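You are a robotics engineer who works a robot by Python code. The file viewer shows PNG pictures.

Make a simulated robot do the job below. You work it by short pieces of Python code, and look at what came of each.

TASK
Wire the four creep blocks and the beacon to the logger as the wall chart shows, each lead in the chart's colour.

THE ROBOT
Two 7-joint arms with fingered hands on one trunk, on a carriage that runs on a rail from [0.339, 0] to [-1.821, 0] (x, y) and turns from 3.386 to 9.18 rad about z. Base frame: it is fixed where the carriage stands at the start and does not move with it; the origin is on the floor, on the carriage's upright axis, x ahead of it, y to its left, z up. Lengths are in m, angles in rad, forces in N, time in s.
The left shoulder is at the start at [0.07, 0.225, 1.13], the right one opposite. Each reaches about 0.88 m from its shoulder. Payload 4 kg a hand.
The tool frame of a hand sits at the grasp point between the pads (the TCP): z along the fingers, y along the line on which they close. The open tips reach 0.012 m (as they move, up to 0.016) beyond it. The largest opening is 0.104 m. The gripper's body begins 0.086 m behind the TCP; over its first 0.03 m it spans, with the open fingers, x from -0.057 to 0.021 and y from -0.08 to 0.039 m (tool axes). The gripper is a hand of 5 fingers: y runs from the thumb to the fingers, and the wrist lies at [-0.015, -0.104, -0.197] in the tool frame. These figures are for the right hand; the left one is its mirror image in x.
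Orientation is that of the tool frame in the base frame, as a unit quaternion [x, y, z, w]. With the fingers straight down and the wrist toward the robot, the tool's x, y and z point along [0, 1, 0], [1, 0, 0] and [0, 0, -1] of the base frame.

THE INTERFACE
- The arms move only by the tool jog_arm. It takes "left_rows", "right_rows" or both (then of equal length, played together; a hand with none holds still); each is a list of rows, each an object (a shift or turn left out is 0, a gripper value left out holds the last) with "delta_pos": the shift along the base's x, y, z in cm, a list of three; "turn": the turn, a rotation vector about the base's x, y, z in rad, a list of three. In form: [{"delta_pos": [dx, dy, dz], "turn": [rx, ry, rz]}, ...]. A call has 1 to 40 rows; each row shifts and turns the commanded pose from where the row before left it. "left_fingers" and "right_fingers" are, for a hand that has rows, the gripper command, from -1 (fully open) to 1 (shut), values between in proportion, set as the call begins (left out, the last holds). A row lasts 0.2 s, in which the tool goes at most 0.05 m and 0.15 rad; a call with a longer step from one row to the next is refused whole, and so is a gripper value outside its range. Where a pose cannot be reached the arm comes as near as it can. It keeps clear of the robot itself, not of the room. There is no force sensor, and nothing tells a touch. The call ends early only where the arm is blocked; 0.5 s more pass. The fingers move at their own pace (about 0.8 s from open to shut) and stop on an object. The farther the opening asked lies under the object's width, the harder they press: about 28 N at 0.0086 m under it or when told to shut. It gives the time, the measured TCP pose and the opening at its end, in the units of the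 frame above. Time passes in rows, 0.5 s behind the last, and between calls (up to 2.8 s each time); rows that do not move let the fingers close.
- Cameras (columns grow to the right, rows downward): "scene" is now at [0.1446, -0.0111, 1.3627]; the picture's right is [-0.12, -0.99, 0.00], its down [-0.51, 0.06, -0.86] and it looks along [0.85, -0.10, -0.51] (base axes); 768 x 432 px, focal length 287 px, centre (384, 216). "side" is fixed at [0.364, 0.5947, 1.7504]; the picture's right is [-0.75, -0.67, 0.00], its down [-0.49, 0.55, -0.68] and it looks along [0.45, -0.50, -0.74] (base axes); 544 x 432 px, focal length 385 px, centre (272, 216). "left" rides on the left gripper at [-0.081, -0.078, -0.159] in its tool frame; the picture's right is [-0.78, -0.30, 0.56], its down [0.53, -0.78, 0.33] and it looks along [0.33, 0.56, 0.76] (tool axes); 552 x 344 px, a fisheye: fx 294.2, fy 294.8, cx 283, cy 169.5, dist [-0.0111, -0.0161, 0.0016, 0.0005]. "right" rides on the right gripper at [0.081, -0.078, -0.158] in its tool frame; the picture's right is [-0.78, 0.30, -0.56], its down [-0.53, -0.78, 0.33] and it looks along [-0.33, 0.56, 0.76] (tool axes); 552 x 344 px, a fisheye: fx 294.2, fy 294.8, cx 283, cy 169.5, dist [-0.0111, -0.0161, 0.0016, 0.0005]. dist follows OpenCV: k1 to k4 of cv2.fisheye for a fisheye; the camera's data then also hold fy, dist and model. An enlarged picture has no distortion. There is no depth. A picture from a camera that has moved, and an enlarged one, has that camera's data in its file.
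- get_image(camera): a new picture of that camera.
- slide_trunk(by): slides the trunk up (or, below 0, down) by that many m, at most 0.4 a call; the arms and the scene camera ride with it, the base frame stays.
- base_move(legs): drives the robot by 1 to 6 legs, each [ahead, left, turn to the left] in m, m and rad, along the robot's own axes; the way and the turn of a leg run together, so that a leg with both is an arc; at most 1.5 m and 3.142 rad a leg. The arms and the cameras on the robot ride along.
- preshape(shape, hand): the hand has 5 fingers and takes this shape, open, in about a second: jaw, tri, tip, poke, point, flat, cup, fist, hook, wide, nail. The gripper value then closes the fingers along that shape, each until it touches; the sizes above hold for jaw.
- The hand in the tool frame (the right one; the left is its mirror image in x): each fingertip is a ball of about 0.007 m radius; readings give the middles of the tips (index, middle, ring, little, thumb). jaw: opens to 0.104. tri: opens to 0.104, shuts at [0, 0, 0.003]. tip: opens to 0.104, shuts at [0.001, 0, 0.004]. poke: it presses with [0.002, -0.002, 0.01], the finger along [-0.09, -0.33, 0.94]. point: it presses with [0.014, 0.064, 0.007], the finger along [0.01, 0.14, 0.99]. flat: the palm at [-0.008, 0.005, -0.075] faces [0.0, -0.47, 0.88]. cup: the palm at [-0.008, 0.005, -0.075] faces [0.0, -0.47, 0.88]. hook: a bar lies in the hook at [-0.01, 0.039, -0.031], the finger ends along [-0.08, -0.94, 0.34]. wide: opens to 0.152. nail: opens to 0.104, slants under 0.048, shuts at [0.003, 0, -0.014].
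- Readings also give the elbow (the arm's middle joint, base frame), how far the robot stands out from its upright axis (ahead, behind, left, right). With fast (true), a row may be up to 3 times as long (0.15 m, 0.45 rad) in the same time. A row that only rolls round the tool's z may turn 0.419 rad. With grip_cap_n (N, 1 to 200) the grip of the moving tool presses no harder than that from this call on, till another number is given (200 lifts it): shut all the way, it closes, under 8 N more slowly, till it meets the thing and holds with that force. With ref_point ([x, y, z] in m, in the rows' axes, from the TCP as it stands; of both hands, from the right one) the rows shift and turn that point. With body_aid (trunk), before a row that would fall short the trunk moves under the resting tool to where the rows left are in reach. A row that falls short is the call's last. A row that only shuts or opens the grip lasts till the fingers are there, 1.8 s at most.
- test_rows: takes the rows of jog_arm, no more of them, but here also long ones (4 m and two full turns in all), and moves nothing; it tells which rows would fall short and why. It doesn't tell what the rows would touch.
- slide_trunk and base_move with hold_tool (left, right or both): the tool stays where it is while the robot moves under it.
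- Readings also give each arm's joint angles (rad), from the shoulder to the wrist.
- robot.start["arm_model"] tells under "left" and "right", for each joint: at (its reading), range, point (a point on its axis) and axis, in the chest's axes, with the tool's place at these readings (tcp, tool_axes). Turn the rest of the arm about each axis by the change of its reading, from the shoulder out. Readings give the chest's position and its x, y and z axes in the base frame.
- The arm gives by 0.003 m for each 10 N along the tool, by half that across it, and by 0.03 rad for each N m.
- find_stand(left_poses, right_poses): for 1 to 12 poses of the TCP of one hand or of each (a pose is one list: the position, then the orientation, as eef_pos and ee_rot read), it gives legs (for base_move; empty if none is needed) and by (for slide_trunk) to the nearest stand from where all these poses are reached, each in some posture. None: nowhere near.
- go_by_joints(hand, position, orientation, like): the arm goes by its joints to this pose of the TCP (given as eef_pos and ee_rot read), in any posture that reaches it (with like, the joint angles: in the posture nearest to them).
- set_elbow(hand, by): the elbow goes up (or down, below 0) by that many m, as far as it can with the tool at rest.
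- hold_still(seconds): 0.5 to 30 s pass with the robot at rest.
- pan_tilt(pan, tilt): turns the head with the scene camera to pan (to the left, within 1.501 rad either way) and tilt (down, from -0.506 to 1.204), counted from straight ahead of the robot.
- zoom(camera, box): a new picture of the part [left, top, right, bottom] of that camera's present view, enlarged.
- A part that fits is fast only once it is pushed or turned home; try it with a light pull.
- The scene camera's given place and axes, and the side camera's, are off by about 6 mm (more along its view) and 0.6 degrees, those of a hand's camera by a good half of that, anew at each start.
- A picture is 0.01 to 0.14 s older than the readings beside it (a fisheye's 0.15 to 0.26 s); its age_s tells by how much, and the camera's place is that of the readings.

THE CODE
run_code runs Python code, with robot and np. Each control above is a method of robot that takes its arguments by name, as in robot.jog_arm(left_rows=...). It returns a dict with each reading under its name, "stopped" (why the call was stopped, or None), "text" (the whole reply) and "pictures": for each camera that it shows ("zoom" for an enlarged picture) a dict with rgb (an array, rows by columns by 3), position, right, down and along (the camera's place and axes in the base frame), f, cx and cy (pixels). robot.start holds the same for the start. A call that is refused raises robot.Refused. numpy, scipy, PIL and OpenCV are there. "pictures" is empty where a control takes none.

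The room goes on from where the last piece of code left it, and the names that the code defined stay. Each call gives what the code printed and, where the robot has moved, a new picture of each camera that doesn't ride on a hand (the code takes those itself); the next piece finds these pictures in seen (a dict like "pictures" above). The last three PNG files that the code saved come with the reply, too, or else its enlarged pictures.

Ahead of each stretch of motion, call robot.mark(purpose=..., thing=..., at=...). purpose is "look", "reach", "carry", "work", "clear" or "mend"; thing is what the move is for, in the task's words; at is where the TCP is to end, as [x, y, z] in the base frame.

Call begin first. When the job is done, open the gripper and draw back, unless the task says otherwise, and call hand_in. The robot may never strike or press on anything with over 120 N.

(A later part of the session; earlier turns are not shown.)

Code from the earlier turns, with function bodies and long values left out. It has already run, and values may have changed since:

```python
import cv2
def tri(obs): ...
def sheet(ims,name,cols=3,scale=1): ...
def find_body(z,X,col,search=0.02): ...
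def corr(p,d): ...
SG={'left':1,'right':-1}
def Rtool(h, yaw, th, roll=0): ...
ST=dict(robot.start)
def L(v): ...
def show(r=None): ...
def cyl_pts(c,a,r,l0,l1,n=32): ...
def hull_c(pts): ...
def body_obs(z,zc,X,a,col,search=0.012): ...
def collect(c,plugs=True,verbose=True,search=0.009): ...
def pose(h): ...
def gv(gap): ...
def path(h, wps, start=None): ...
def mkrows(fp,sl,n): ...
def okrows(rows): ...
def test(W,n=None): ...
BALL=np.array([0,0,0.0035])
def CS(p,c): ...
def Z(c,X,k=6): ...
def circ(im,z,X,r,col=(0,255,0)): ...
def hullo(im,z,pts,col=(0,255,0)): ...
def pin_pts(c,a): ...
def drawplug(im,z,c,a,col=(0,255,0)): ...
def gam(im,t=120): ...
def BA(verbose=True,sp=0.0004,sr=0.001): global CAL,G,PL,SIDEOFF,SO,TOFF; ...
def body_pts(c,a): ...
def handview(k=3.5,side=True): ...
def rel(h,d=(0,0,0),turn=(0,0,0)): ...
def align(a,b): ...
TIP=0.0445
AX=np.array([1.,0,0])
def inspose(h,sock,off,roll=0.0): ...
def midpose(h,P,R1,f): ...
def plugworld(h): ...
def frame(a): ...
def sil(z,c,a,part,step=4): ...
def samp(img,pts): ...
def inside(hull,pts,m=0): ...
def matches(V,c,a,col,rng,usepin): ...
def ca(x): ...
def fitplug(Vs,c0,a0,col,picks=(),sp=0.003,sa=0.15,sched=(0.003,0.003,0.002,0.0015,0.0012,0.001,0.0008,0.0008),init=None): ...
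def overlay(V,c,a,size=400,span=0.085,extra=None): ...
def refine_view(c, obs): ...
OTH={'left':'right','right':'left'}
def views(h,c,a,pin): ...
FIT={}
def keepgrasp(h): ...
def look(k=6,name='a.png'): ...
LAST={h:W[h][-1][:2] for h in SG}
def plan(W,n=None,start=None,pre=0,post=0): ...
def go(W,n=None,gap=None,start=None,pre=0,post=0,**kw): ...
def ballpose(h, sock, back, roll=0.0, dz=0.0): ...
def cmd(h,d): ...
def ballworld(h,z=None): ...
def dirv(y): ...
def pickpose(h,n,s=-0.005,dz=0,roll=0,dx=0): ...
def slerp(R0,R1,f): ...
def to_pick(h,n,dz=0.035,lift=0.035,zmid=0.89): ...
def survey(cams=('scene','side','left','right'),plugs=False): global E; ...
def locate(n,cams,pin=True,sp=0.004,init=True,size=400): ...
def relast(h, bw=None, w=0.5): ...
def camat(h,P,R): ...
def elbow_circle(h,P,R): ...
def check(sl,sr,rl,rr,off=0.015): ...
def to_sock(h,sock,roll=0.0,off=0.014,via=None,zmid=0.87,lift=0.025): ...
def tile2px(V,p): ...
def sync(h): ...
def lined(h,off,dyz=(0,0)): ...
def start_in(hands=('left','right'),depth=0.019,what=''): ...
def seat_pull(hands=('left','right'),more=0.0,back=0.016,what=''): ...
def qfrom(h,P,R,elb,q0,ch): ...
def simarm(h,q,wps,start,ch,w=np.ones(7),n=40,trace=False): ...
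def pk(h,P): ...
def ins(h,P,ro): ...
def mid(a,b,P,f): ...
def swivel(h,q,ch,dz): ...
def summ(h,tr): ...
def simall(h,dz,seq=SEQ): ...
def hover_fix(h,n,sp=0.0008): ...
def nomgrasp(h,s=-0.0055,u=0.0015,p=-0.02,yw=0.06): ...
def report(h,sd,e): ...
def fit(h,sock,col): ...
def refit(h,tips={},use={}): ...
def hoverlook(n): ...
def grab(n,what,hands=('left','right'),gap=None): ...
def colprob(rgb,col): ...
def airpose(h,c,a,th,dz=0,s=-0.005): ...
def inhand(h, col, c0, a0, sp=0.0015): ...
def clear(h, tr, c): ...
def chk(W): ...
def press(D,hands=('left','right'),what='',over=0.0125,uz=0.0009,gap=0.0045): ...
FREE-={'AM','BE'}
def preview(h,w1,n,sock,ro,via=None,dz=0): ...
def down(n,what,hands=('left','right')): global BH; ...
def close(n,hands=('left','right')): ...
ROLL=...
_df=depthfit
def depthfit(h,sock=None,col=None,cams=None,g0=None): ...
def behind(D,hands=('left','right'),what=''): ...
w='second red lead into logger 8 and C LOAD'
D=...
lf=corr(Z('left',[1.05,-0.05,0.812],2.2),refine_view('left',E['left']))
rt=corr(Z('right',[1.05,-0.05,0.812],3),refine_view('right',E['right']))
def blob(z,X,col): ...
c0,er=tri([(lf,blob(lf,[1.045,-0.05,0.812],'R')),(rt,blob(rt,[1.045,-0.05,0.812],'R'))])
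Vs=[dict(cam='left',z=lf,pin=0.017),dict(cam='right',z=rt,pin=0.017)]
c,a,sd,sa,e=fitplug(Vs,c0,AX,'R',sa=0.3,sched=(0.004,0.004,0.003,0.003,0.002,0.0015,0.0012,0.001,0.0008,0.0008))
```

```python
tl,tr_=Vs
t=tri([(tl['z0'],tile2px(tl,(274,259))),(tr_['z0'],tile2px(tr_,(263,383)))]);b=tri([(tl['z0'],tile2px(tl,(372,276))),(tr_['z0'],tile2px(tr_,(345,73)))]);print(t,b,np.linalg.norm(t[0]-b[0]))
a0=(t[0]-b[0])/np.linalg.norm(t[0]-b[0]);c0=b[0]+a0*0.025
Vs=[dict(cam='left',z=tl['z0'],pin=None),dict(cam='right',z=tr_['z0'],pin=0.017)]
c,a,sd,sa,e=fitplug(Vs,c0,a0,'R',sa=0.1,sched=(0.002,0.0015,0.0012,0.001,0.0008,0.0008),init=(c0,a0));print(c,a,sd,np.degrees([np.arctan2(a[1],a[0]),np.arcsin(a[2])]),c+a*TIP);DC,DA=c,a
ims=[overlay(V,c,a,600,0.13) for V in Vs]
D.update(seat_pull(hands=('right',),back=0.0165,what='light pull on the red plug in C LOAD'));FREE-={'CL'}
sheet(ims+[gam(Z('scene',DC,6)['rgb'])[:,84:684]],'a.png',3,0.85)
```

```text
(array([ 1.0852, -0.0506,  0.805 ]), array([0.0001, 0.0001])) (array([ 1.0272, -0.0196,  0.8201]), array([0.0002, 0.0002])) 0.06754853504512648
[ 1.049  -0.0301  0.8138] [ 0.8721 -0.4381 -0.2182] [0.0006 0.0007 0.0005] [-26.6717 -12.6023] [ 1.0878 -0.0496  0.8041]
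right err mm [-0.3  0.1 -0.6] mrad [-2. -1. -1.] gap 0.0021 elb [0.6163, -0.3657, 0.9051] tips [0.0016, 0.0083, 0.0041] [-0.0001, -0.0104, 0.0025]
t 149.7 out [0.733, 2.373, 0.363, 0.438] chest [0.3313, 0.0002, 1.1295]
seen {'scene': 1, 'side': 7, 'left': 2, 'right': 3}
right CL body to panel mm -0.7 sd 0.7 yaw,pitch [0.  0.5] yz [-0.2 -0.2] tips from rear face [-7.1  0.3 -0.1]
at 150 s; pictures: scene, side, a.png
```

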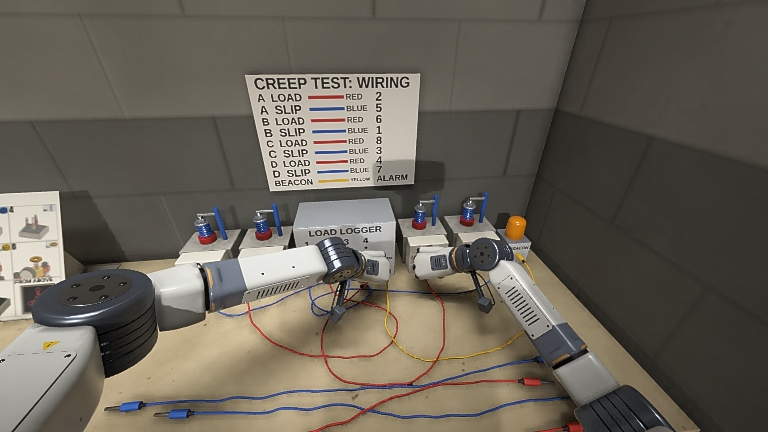

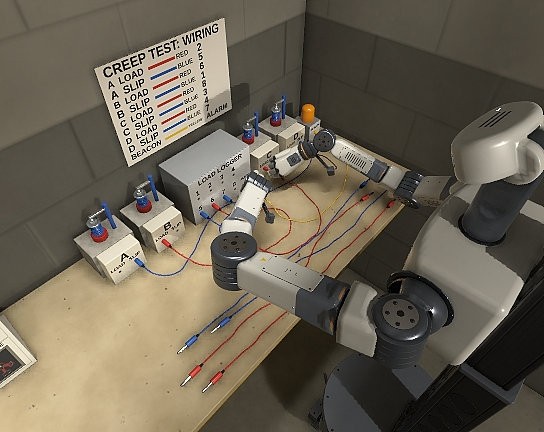

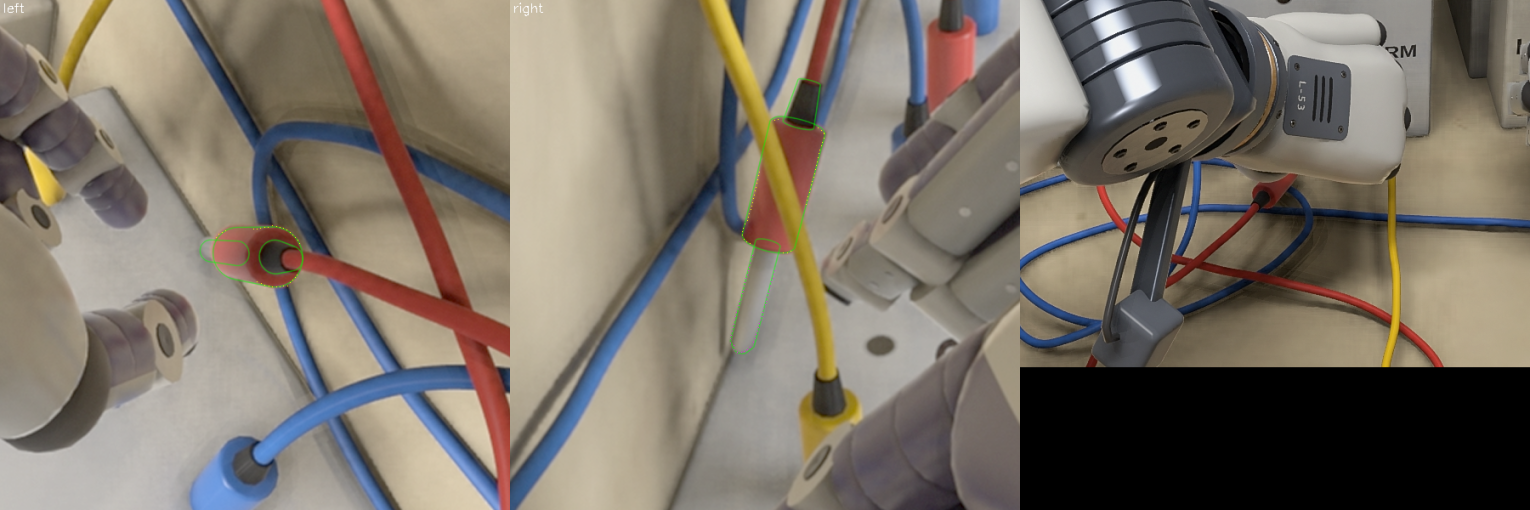

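```python
import inspect
show()
```

```text
left tcp [ 1.046  -0.0417  0.8435] gap 0.02 q [ 1.459  0.246 -1.77   1.241  1.072 -0.548 -0.604] elb [0.739  0.2866 1.0888]
right tcp [ 1.0472 -0.1883  0.8424] gap 0.0021 q [ 0.71   0.443 -0.421  1.358  1.141 -1.033 -1.635] elb [ 0.6163 -0.3657  0.9051]
t 149.7 out [0.733, 2.373, 0.363, 0.438] chest [0.3313, 0.0002, 1.1295]
at 150 s; pictures: none, as the robot has not moved
```

```python
from PIL import Image
ims=[]
for cam,k in [('left',2.5),('right',3),('scene',6),('side',6)]:
    z=Z(cam,DC,k); ims.append(cv2.resize(z['rgb'],(760,int(760*z['rgb'].shape[0]/z['rgb'].shape[1]))))
    print(cam,z['rgb'].shape)
H=max(i.shape[0] for i in ims)
ims=[np.pad(i,((0,H-i.shape[0]),(0,0),(0,0))) for i in ims]
Image.fromarray(np.vstack([np.hstack(ims[:2]),np.hstack(ims[2:])])).save('a.png')
```

```text
left (552, 552, 3)
right (552, 552, 3)
scene (432, 768, 3)
side (432, 544, 3)
at 150 s; pictures: a.png
```

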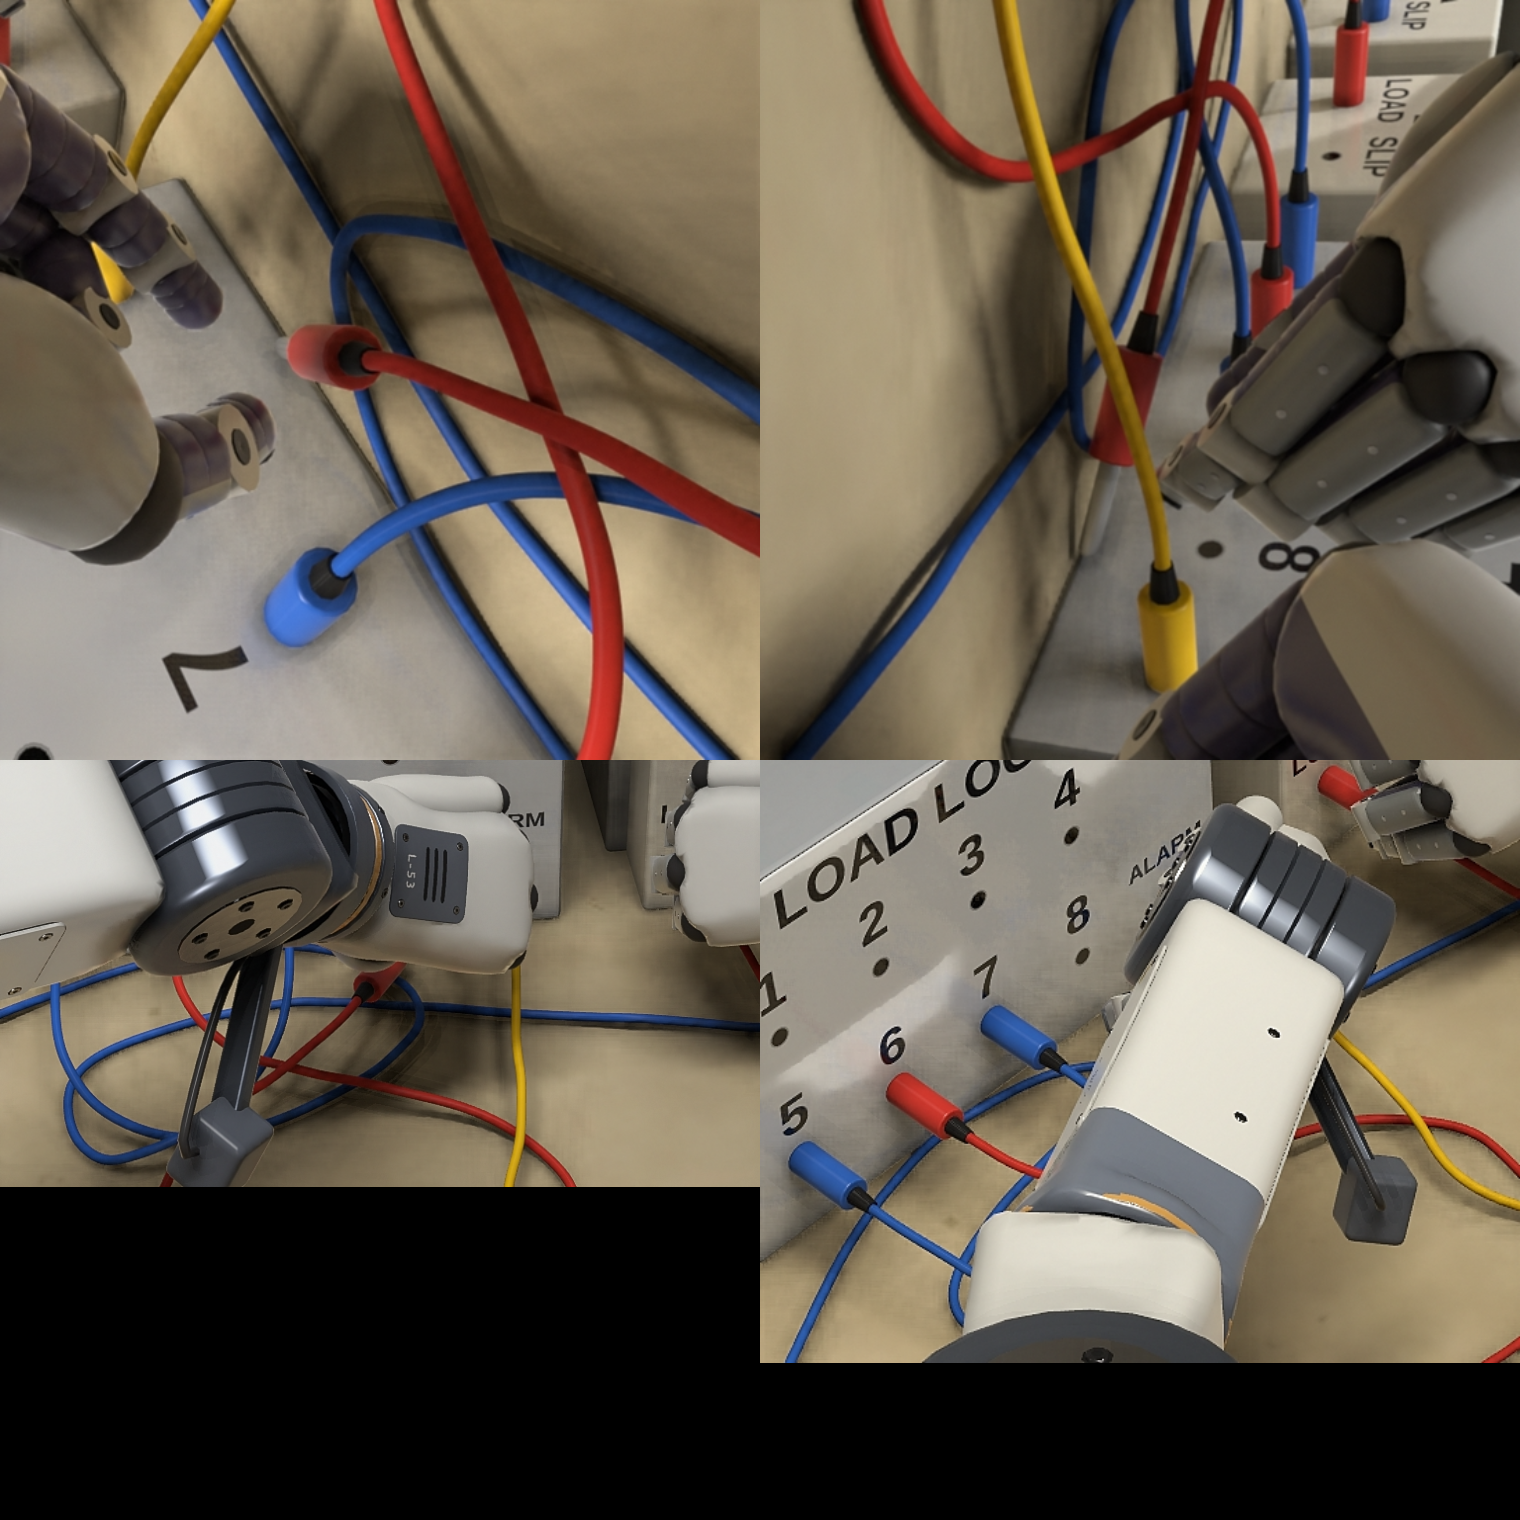

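```python
survey()
Vs=views('left',DC,DA,{'right':0.03,'scene':0.0,'side':0.0})
print([ (V['cam'],V.get('pin'),V.get('sd')) for V in Vs])
Vs=[V for V in Vs if V['cam']!='side']
c,a,sd,sa,e=fitplug(Vs,DC,DA,'R',sa=0.08)
print(c,a,sd,e, 'tips',ballworld('left'),LAST['left'][0]+LAST['left'][1]@BALL)
sheet([overlay(V,c,a,500,0.12) for V in Vs],'a.png',3)
```

```text
seen {'scene': 1, 'side': 7, 'left': 2, 'right': 3}
[('left', None, 0.0004), ('right', 0.03, 0.0004), ('scene', 0.0, 0.0004), ('side', 0.0, 0.0004)]
[ 1.0489 -0.0302  0.8138] [ 0.8646 -0.4526 -0.2183] [0.0006 0.0007 0.0004] [-0.     -0.0001  0.0001 -0.      0.      0.    ] tips [ 1.0506 -0.0405  0.8398] [ 1.0503 -0.0404  0.8396]
at 150 s; pictures: a.png
```

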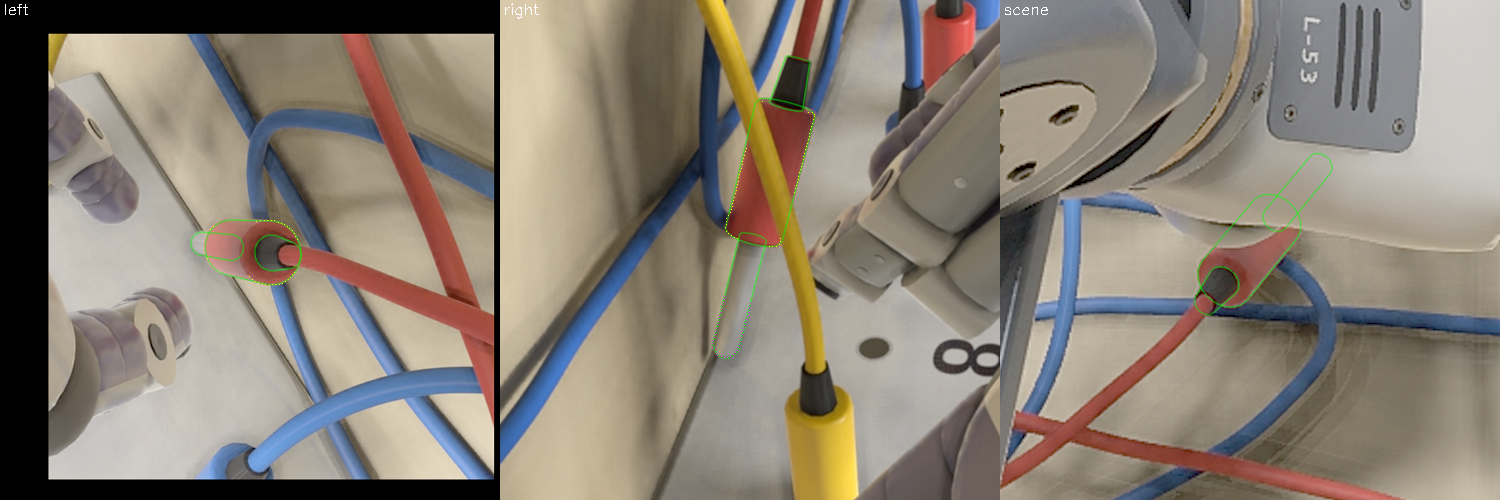

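```python
DC,DA=c.copy(),a.copy()
def gp(yaw,th,roll,dz=0,s=-0.0055):
    R=Rtool('left',np.radians(yaw),np.radians(th),roll);return DC+DA*s+[0,0,dz]-R@BALL,R
for yaw,th,roll in [(-22,44,0.05),(-22,44,0.12),(-27,44,0.05),(-22,40,0.05)]:
    W={'left':[gp(yaw,th,roll,0.012),gp(yaw,th,roll,0)]}
    print(yaw,th,roll,chk(W))
test({'left':[gp(-22,44,0.05,0.012),gp(-22,44,0.05,0)]})
print(ST['left_fingertips'])
```

```text
left elb |y|max 0.315 zmin 1.026 x@ 0.71 q4max 1.23 q3 -1.77 q5 1.10..1.90 q7 -1.84..-0.64 q6 -0.65..end -0.64 end elb [0.7149 0.309  1.0264] bench clearance 0.123
-22 44 0.05 True
left elb |y|max 0.312 zmin 1.038 x@ 0.72 q4max 1.23 q3 -1.78 q5 1.10..1.84 q7 -1.77..-0.64 q6 -0.63..end -0.62 end elb [0.719 0.307 1.038] bench clearance 0.129
-22 44 0.12 True
left elb |y|max 0.314 zmin 1.022 x@ 0.72 q4max 1.22 q3 -1.78 q5 1.11..1.98 q7 -2.01..-0.65 q6 -0.75..end -0.75 end elb [0.7153 0.3013 1.0218] bench clearance 0.123
-27 44 0.05 True
left elb |y|max 0.308 zmin 1.032 x@ 0.72 q4max 1.22 q3 -1.77 q5 1.11..1.91 q7 -1.81..-0.64 q6 -0.73..end -0.72 end elb [0.7195 0.298  1.0324] bench clearance 0.131
-22 40 0.05 True
every row is in reach
left fingertips at the last pose, as now bent (base frame): [[1.039, -0.042, 0.814], [1.018, -0.014, 0.857], [1.025, -0.015, 0.874], [1.028, -0.016, 0.887], [1.051, -0.011, 0.816]]
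[[-0.0004, 0.016, 0.004], [0.0083, -0.0035, -0.0474], [0.0247, -0.0076, -0.0545], [0.0355, -0.0087, -0.0624], [-0.0011, -0.0172, 0.0032]]
at 150 s; pictures: scene, side
```

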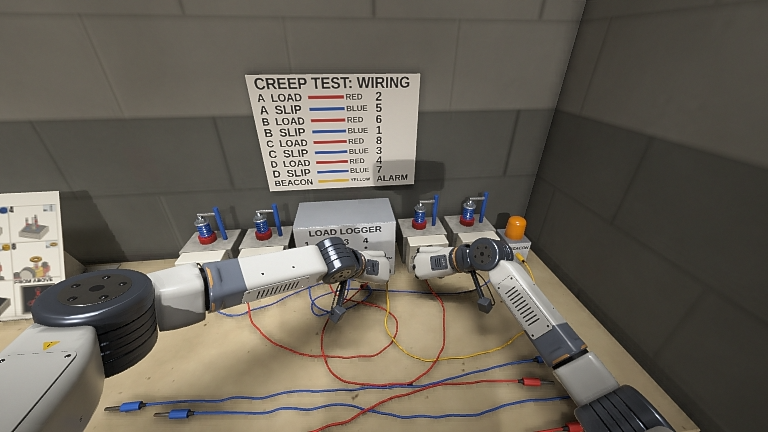

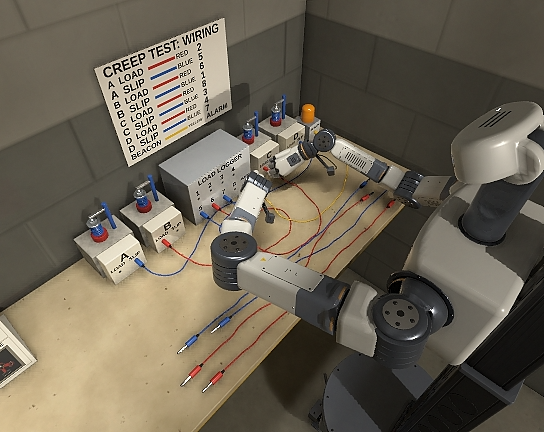

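```python
robot.mark(purpose='mend',thing='dropped red plug of lead C LOAD - 8',at=L(gp(-22,44,0.08)[0]))
p=gp(-22,44,0.08,0.011)
go({'left':[(LAST['left'][0]+[-0.005,0.006,-0.003],slerp(LAST['left'][1],p[1],0.6)),p]},n=5,start=dict(LAST))
survey()
Vs=[V for V in views('left',DC,DA,{'right':0.03}) ]
c,a,sd,sa,e=fitplug(Vs,DC,DA,'R',sp=0.001,sa=0.04)
print(c,a,sd,e, 'tips',ballworld('left'),LAST['left'][0]+LAST['left'][1]@BALL)
b,im=inhand('left','R',DC,DA)
z=Z('left',DC,2);z2=Z('right',DC+[0,0,0.015],3)
sheet([overlay(V,c,a,552,0.12) for V in Vs]+[gam(z['rgb']),gam(z2['rgb'])],'a.png',2)
```

```text
left err mm [-3.6  1.2  1.2] mrad [-1. -0.  3.] gap 0.02 elb [0.7203, 0.3155, 1.0419] tips [-0.0004, 0.016, 0.004] [-0.0011, -0.0172, 0.0032]
t 151.2 out [0.733, 2.373, 0.388, 0.435] chest [0.331, 0.0001, 1.1295]
seen {'scene': 3, 'side': 6, 'left': 1, 'right': 3}
[ 1.049  -0.0302  0.8139] [ 0.8639 -0.4508 -0.2245] [0.0006 0.0009 0.0004] [ 0.0002 -0.0002  0.0003  0.0001] tips [ 1.0427 -0.0269  0.8261] [ 1.0442 -0.0277  0.826 ]
left tips from plug middle [-10.    0.2  10.7] n 32
at 151 s; pictures: scene, side, a.png
```

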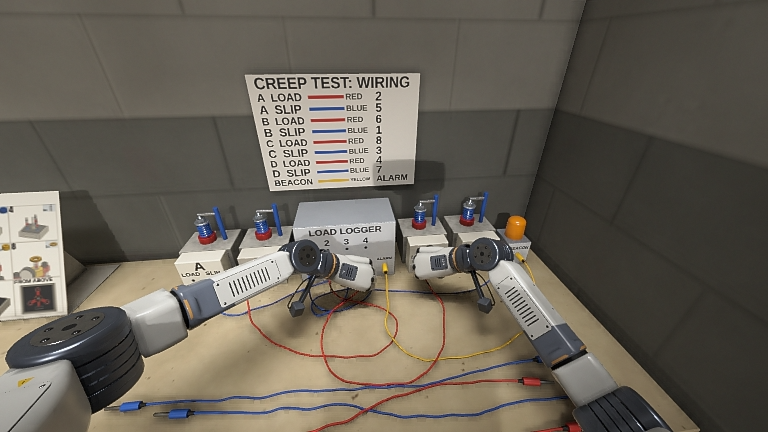

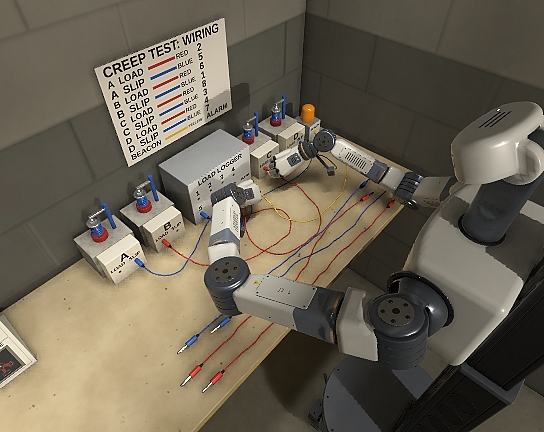

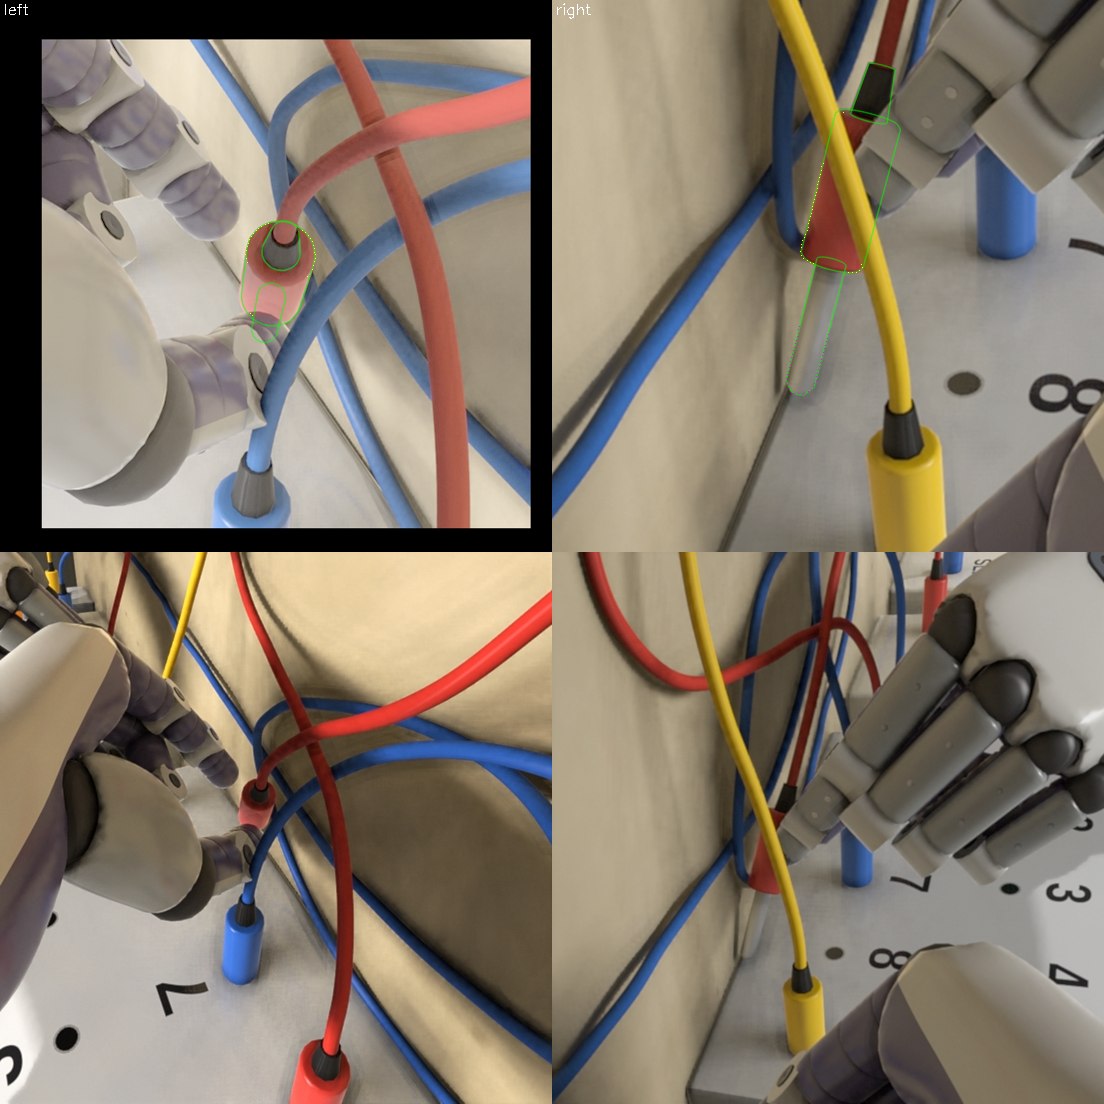

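```python
relast('left',ballworld('left'),0.7)
robot.mark(purpose='mend',thing='dropped red plug of lead C LOAD - 8',at=L(gp(-22,44,0.12)[0]))
go({'left':[gp(-22,44,0.12,-0.0003)]},n=3,start=dict(LAST))
survey()
Vs=[V for V in views('left',DC,DA,{'right':0.03}) ]
c,a,sd,sa,e=fitplug(Vs,DC,DA,'R',sp=0.001,sa=0.04)
print(c,a,sd,e, 'tips',ballworld('left'),LAST['left'][0]+LAST['left'][1]@BALL)
b,im=inhand('left','R',c,a)
z=Z('left',DC,2);z2=Z('right',DC+[0,0,0.015],3)
sheet([overlay(V,c,a,552,0.12) for V in Vs]+[gam(z['rgb']),gam(z2['rgb'])],'a.png',2)
```

```text
left err mm [-1.2  0.2  1.4] mrad [0. 3. 6.] gap 0.0179 elb [0.7201, 0.3111, 1.0416] tips [-0.0004, 0.016, 0.004] [0.0014, -0.0177, 0.0028]
t 152.4 out [0.733, 2.373, 0.38, 0.435] chest [0.3311, -0.0, 1.1293]
seen {'scene': 4, 'side': 6, 'left': 1, 'right': 3}
[ 1.0497 -0.0289  0.8128] [ 0.8575 -0.4873 -0.1654] [0.0005 0.0007 0.0004] [0.0003 0.0001 0.0001 0.0001] tips [ 1.0447 -0.0277  0.8151] [ 1.0442 -0.0277  0.8147]
left tips from plug middle [-5.8 -1.3  1.9] n 31
at 153 s; pictures: scene, side, a.png
```

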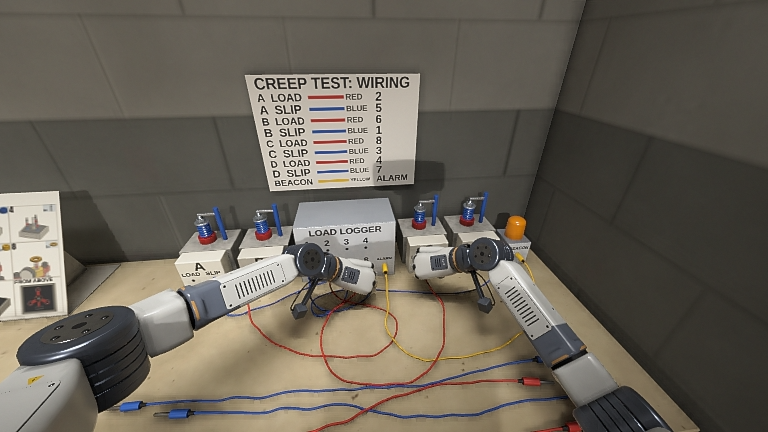

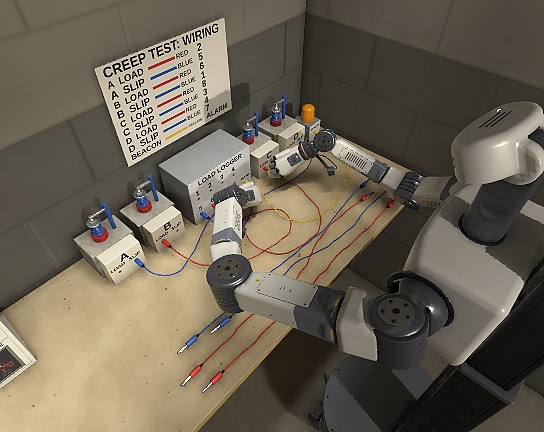

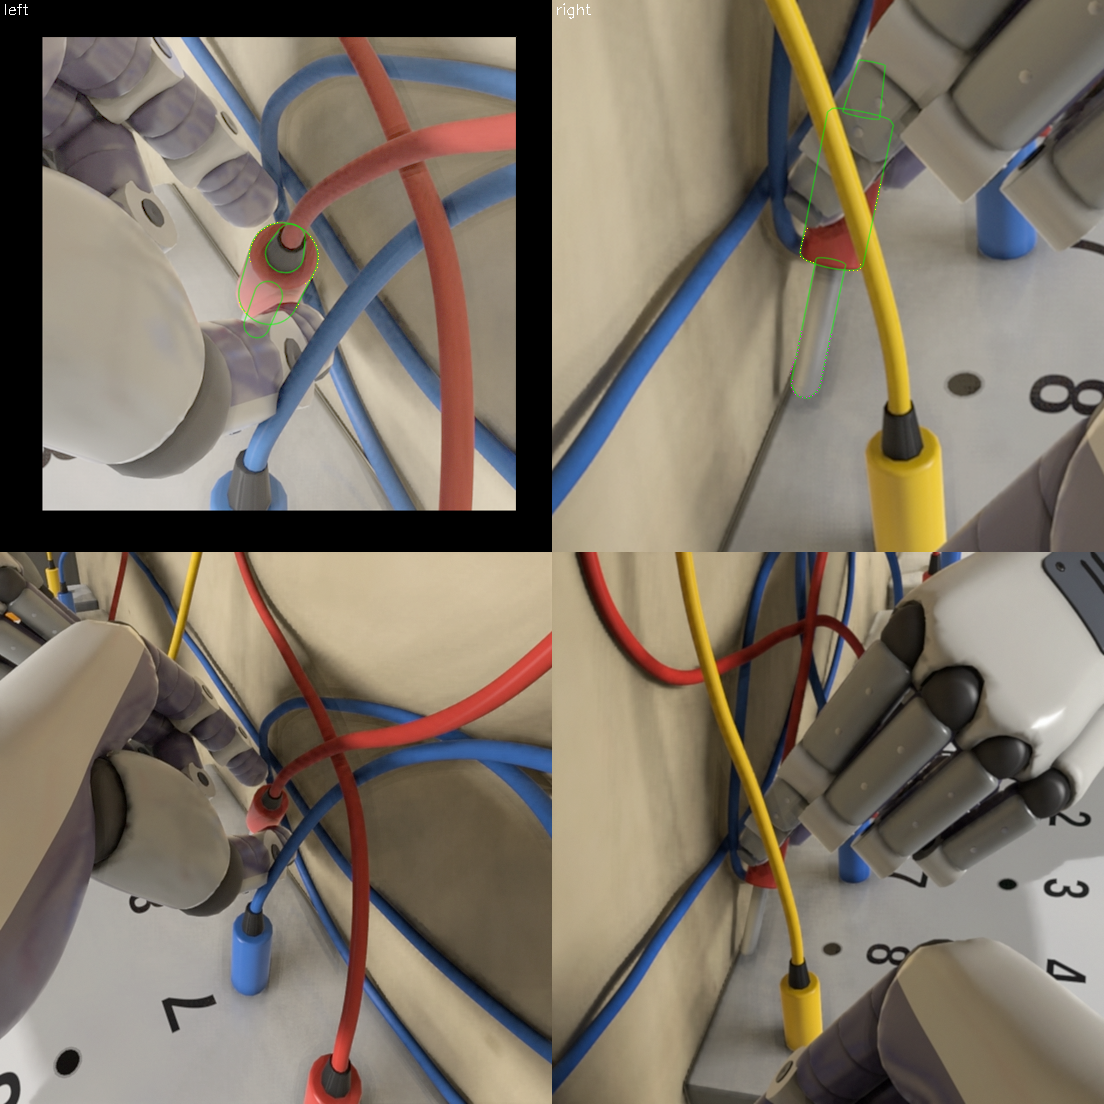

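```python
DC,DA=c.copy(),a.copy()
robot.mark(purpose='mend',thing='dropped red plug of lead C LOAD - 8',at=L(LAST['left'][0]+[0,0,-0.0027]))
go({'left':[cmd('left',(0,0,-0.0027))]},n=1,start=dict(LAST))
b,im=inhand('left','R',DC,DA)
print(ST['left_fingertips'])
if b[2]<0.0012:
    go({'left':[LAST['left']]},n=1,gap=0.0,start=dict(LAST),grip_cap_n=12)
survey()
Vs=[V for V in views('left',DC,DA,{'right':0.03}) ]
c,a,sd,sa,e=fitplug(Vs,DC,DA,'R',sp=0.002,sa=0.08)
print(c,a,sd,e, 'tips',ballworld('left'),LAST['left'][0]+LAST['left'][1]@BALL)
b,im=inhand('left','R',c,a)
z=Z('left',DC,2);z2=Z('right',DC+[0,0,0.015],3)
sheet([overlay(V,c,a,552,0.12) for V in Vs]+[gam(z['rgb']),gam(z2['rgb'])],'a.png',2)
```

```text
left err mm [-1.   0.   3.7] mrad [-1.  2.  3.] gap 0.018 elb [0.7184, 0.3082, 1.041] tips [-0.0004, 0.016, 0.004] [0.0002, -0.0164, 0.0031]
t 153.2 out [0.732, 2.373, 0.38, 0.435] chest [0.3309, 0.0001, 1.1293]
left tips from plug middle [-5.1 -1.8  2. ] n 34
[[-0.0004, 0.016, 0.004], [0.0083, -0.0035, -0.0474], [0.0247, -0.0076, -0.0545], [0.0355, -0.0087, -0.0624], [0.0002, -0.0164, 0.0031]]
seen {'scene': 4, 'side': 6, 'left': 0, 'right': 3}
[ 1.05   -0.0295  0.8124] [ 0.8549 -0.4934 -0.1603] [0.0008 0.001  0.0005] [-0.001   0.0006 -0.0002 -0.    ] tips [ 1.0448 -0.0282  0.8166] [ 1.0442 -0.0277  0.812 ]
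left tips from plug middle [-5.8 -1.5  2.1] n 34
at 153 s; pictures: scene, side, a.png
```

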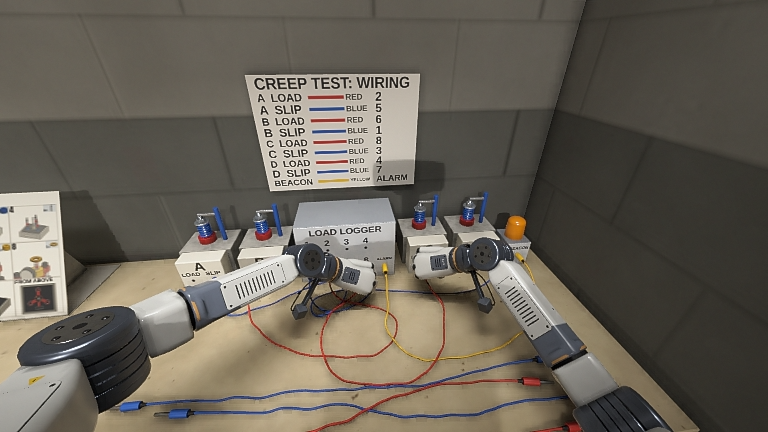

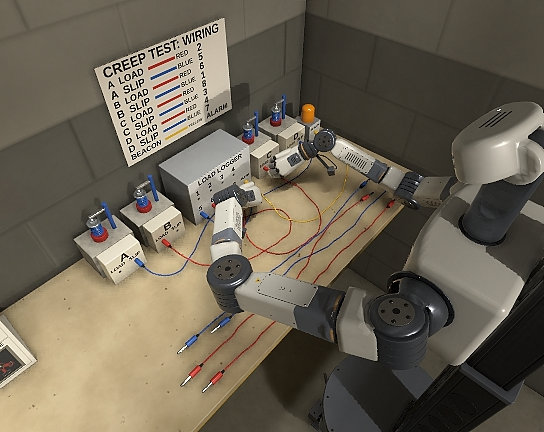

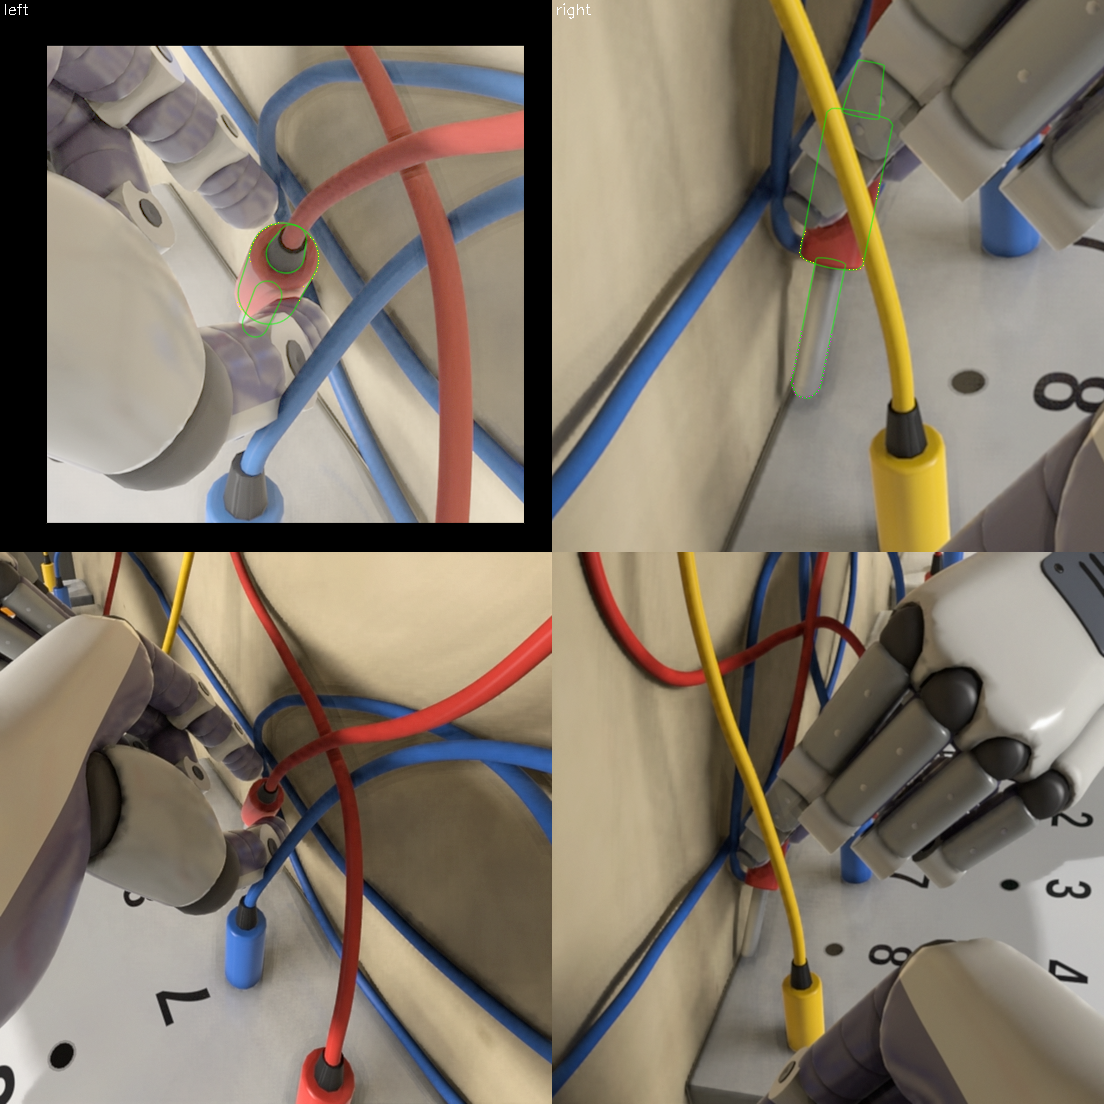

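```python
DC,DA=c.copy(),a.copy()
bw=LAST['left'][0]+LAST['left'][1]@BALL+[0.0003,0.0003,0.0]
R=Rtool('left',np.radians(-22),np.radians(44),0.0)
robot.mark(purpose='mend',thing='dropped red plug of lead C LOAD - 8',at=L(bw-R@BALL))
go({'left':[(bw-R@BALL,R)]},n=2,start=dict(LAST))
b,im=inhand('left','R',DC,DA)
print(ST['left_fingertips'])
if b[2]<0.0009:
    go({'left':[LAST['left']]},n=1,gap=0.0,start=dict(LAST),grip_cap_n=12)
survey()
Vs=[V for V in views('left',DC,DA,{'right':0.03}) ]
c,a,sd,sa,e=fitplug(Vs,DC,DA,'R',sp=0.002,sa=0.08)
print(c,a,sd,e, 'tips',ballworld('left'),LAST['left'][0]+LAST['left'][1]@BALL)
b,im=inhand('left','R',c,a)
z=Z('left',DC,2);z2=Z('right',DC+[0,0,0.015],3)
sheet([overlay(V,c,a,552,0.12) for V in Vs]+[gam(z['rgb']),gam(z2['rgb'])],'a.png',2)
```

```text
left err mm [-0.8 -1.   1.7] mrad [ 4. -1.  4.] gap 0.0194 elb [0.7148, 0.3089, 1.0224] tips [0.0004, 0.0186, 0.0038] [0.0003, -0.0182, 0.0032]
t 154.3 out [0.733, 2.373, 0.387, 0.435] chest [0.332, -0.0003, 1.1284]
left tips from plug middle [-6.2 -1.7  2.9] n 31
[[0.0004, 0.0186, 0.0038], [0.0083, -0.0035, -0.0474], [0.0247, -0.0076, -0.0545], [0.0355, -0.0087, -0.0624], [0.0003, -0.0182, 0.0032]]
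seen {'scene': 4, 'side': 6, 'left': 1, 'right': 3}
[ 1.0495 -0.0292  0.8114] [ 0.8487 -0.5215 -0.0878] [0.0008 0.001  0.0005] [ 0.0003 -0.0001  0.0002  0.0001] tips [ 1.0442 -0.0281  0.8138] [ 1.0445 -0.0274  0.812 ]
left tips from plug middle [-5.8 -1.9  2.5] n 33
at 154 s; pictures: scene, side, a.png
```

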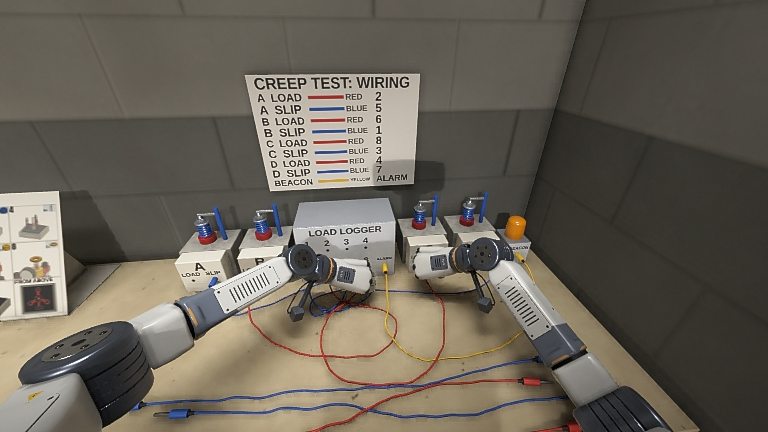

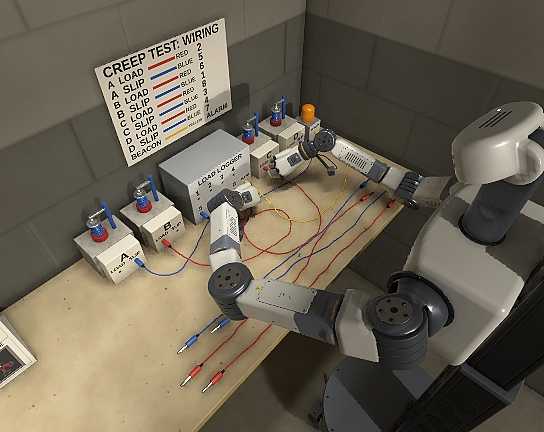

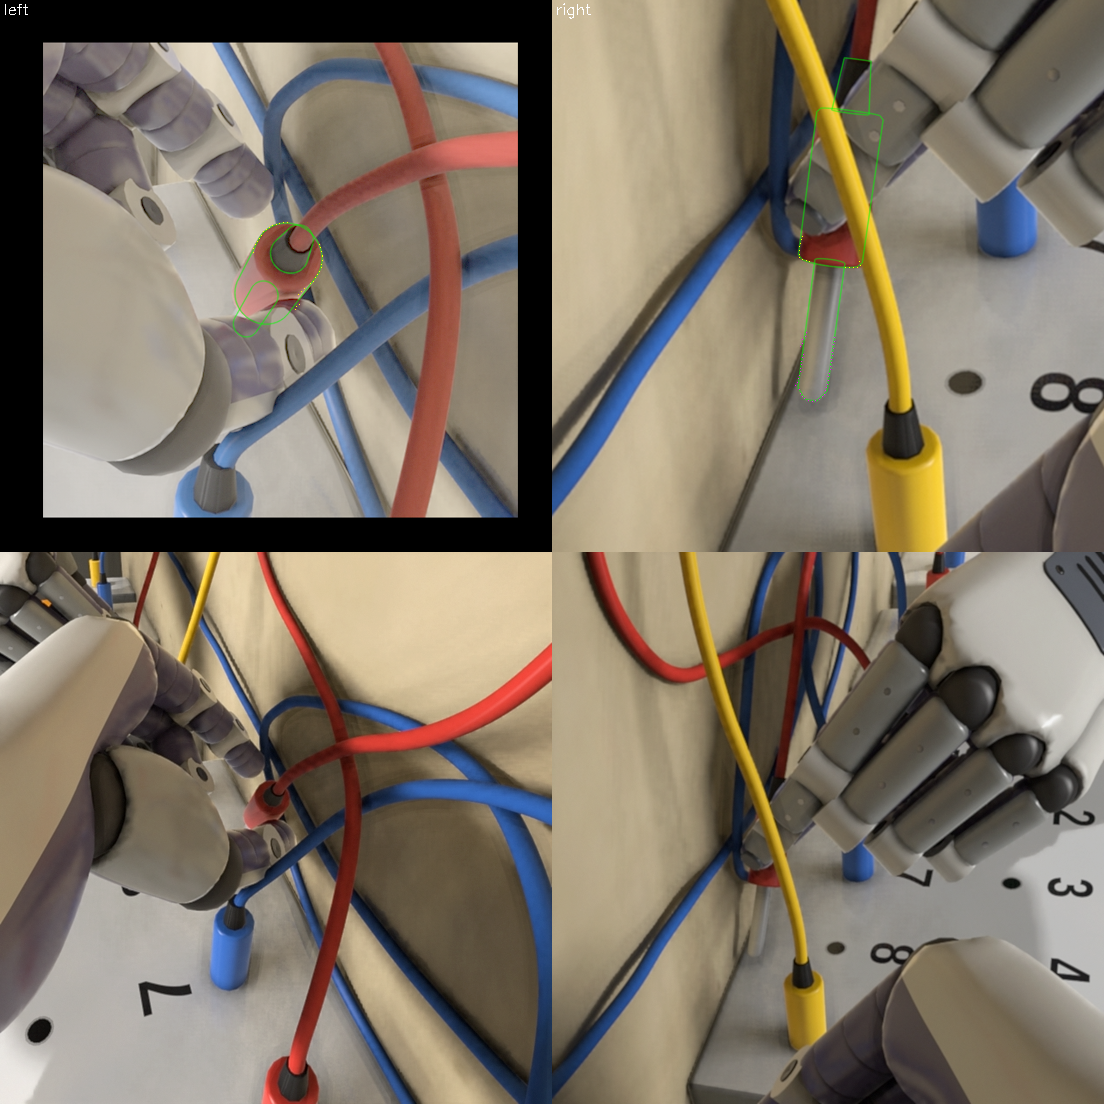

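```python
DC,DA=c.copy(),a.copy()
robot.mark(purpose='mend',thing='dropped red plug of lead C LOAD - 8',at=L(LAST['left'][0]))
go({'left':[cmd('left',(0.0008,0.0009,-0.0004))]},n=1,gap=0.014,start=dict(LAST),grip_cap_n=7)
def lookdrop():
    global c,a,b
    survey()
    Vs=[V for V in views('left',DC,DA,{'right':0.03}) ]
    c,a,sd,sa,e=fitplug(Vs,DC,DA,'R',sp=0.002,sa=0.08)
    print(c,a,sd,e, 'tips',ballworld('left'),LAST['left'][0]+LAST['left'][1]@BALL)
    b,im=inhand('left','R',c,a)
    z=Z('left',DC,2);z2=Z('right',DC+[0,0,0.015],3)
    sheet([overlay(V,c,a,552,0.12) for V in Vs]+[gam(z['rgb']),gam(z2['rgb'])],'a.png',2)
lookdrop()
```

```text
left err mm [-1.4 -0.4  2.4] mrad [ 2. -0.  3.] gap 0.0167 elb [0.7137, 0.3099, 1.0207] tips [-0.0015, 0.014, 0.0029] [0.0015, -0.0108, 0.0013]
t 155.2 out [0.732, 2.373, 0.387, 0.435] chest [0.3322, -0.0002, 1.1284]
seen {'scene': 4, 'side': 6, 'left': 1, 'right': 3}
[ 1.0478 -0.0312  0.8108] [ 0.8434 -0.5326 -0.0708] [0.0008 0.001  0.0005] [ 0.0002 -0.0002  0.0002  0.0002] tips [ 1.0456 -0.0275  0.8127] [ 1.0453 -0.0265  0.8116]
left tips from plug middle [-4.5  2.3  2.2] n 31
at 155 s; pictures: scene, side, a.png
```

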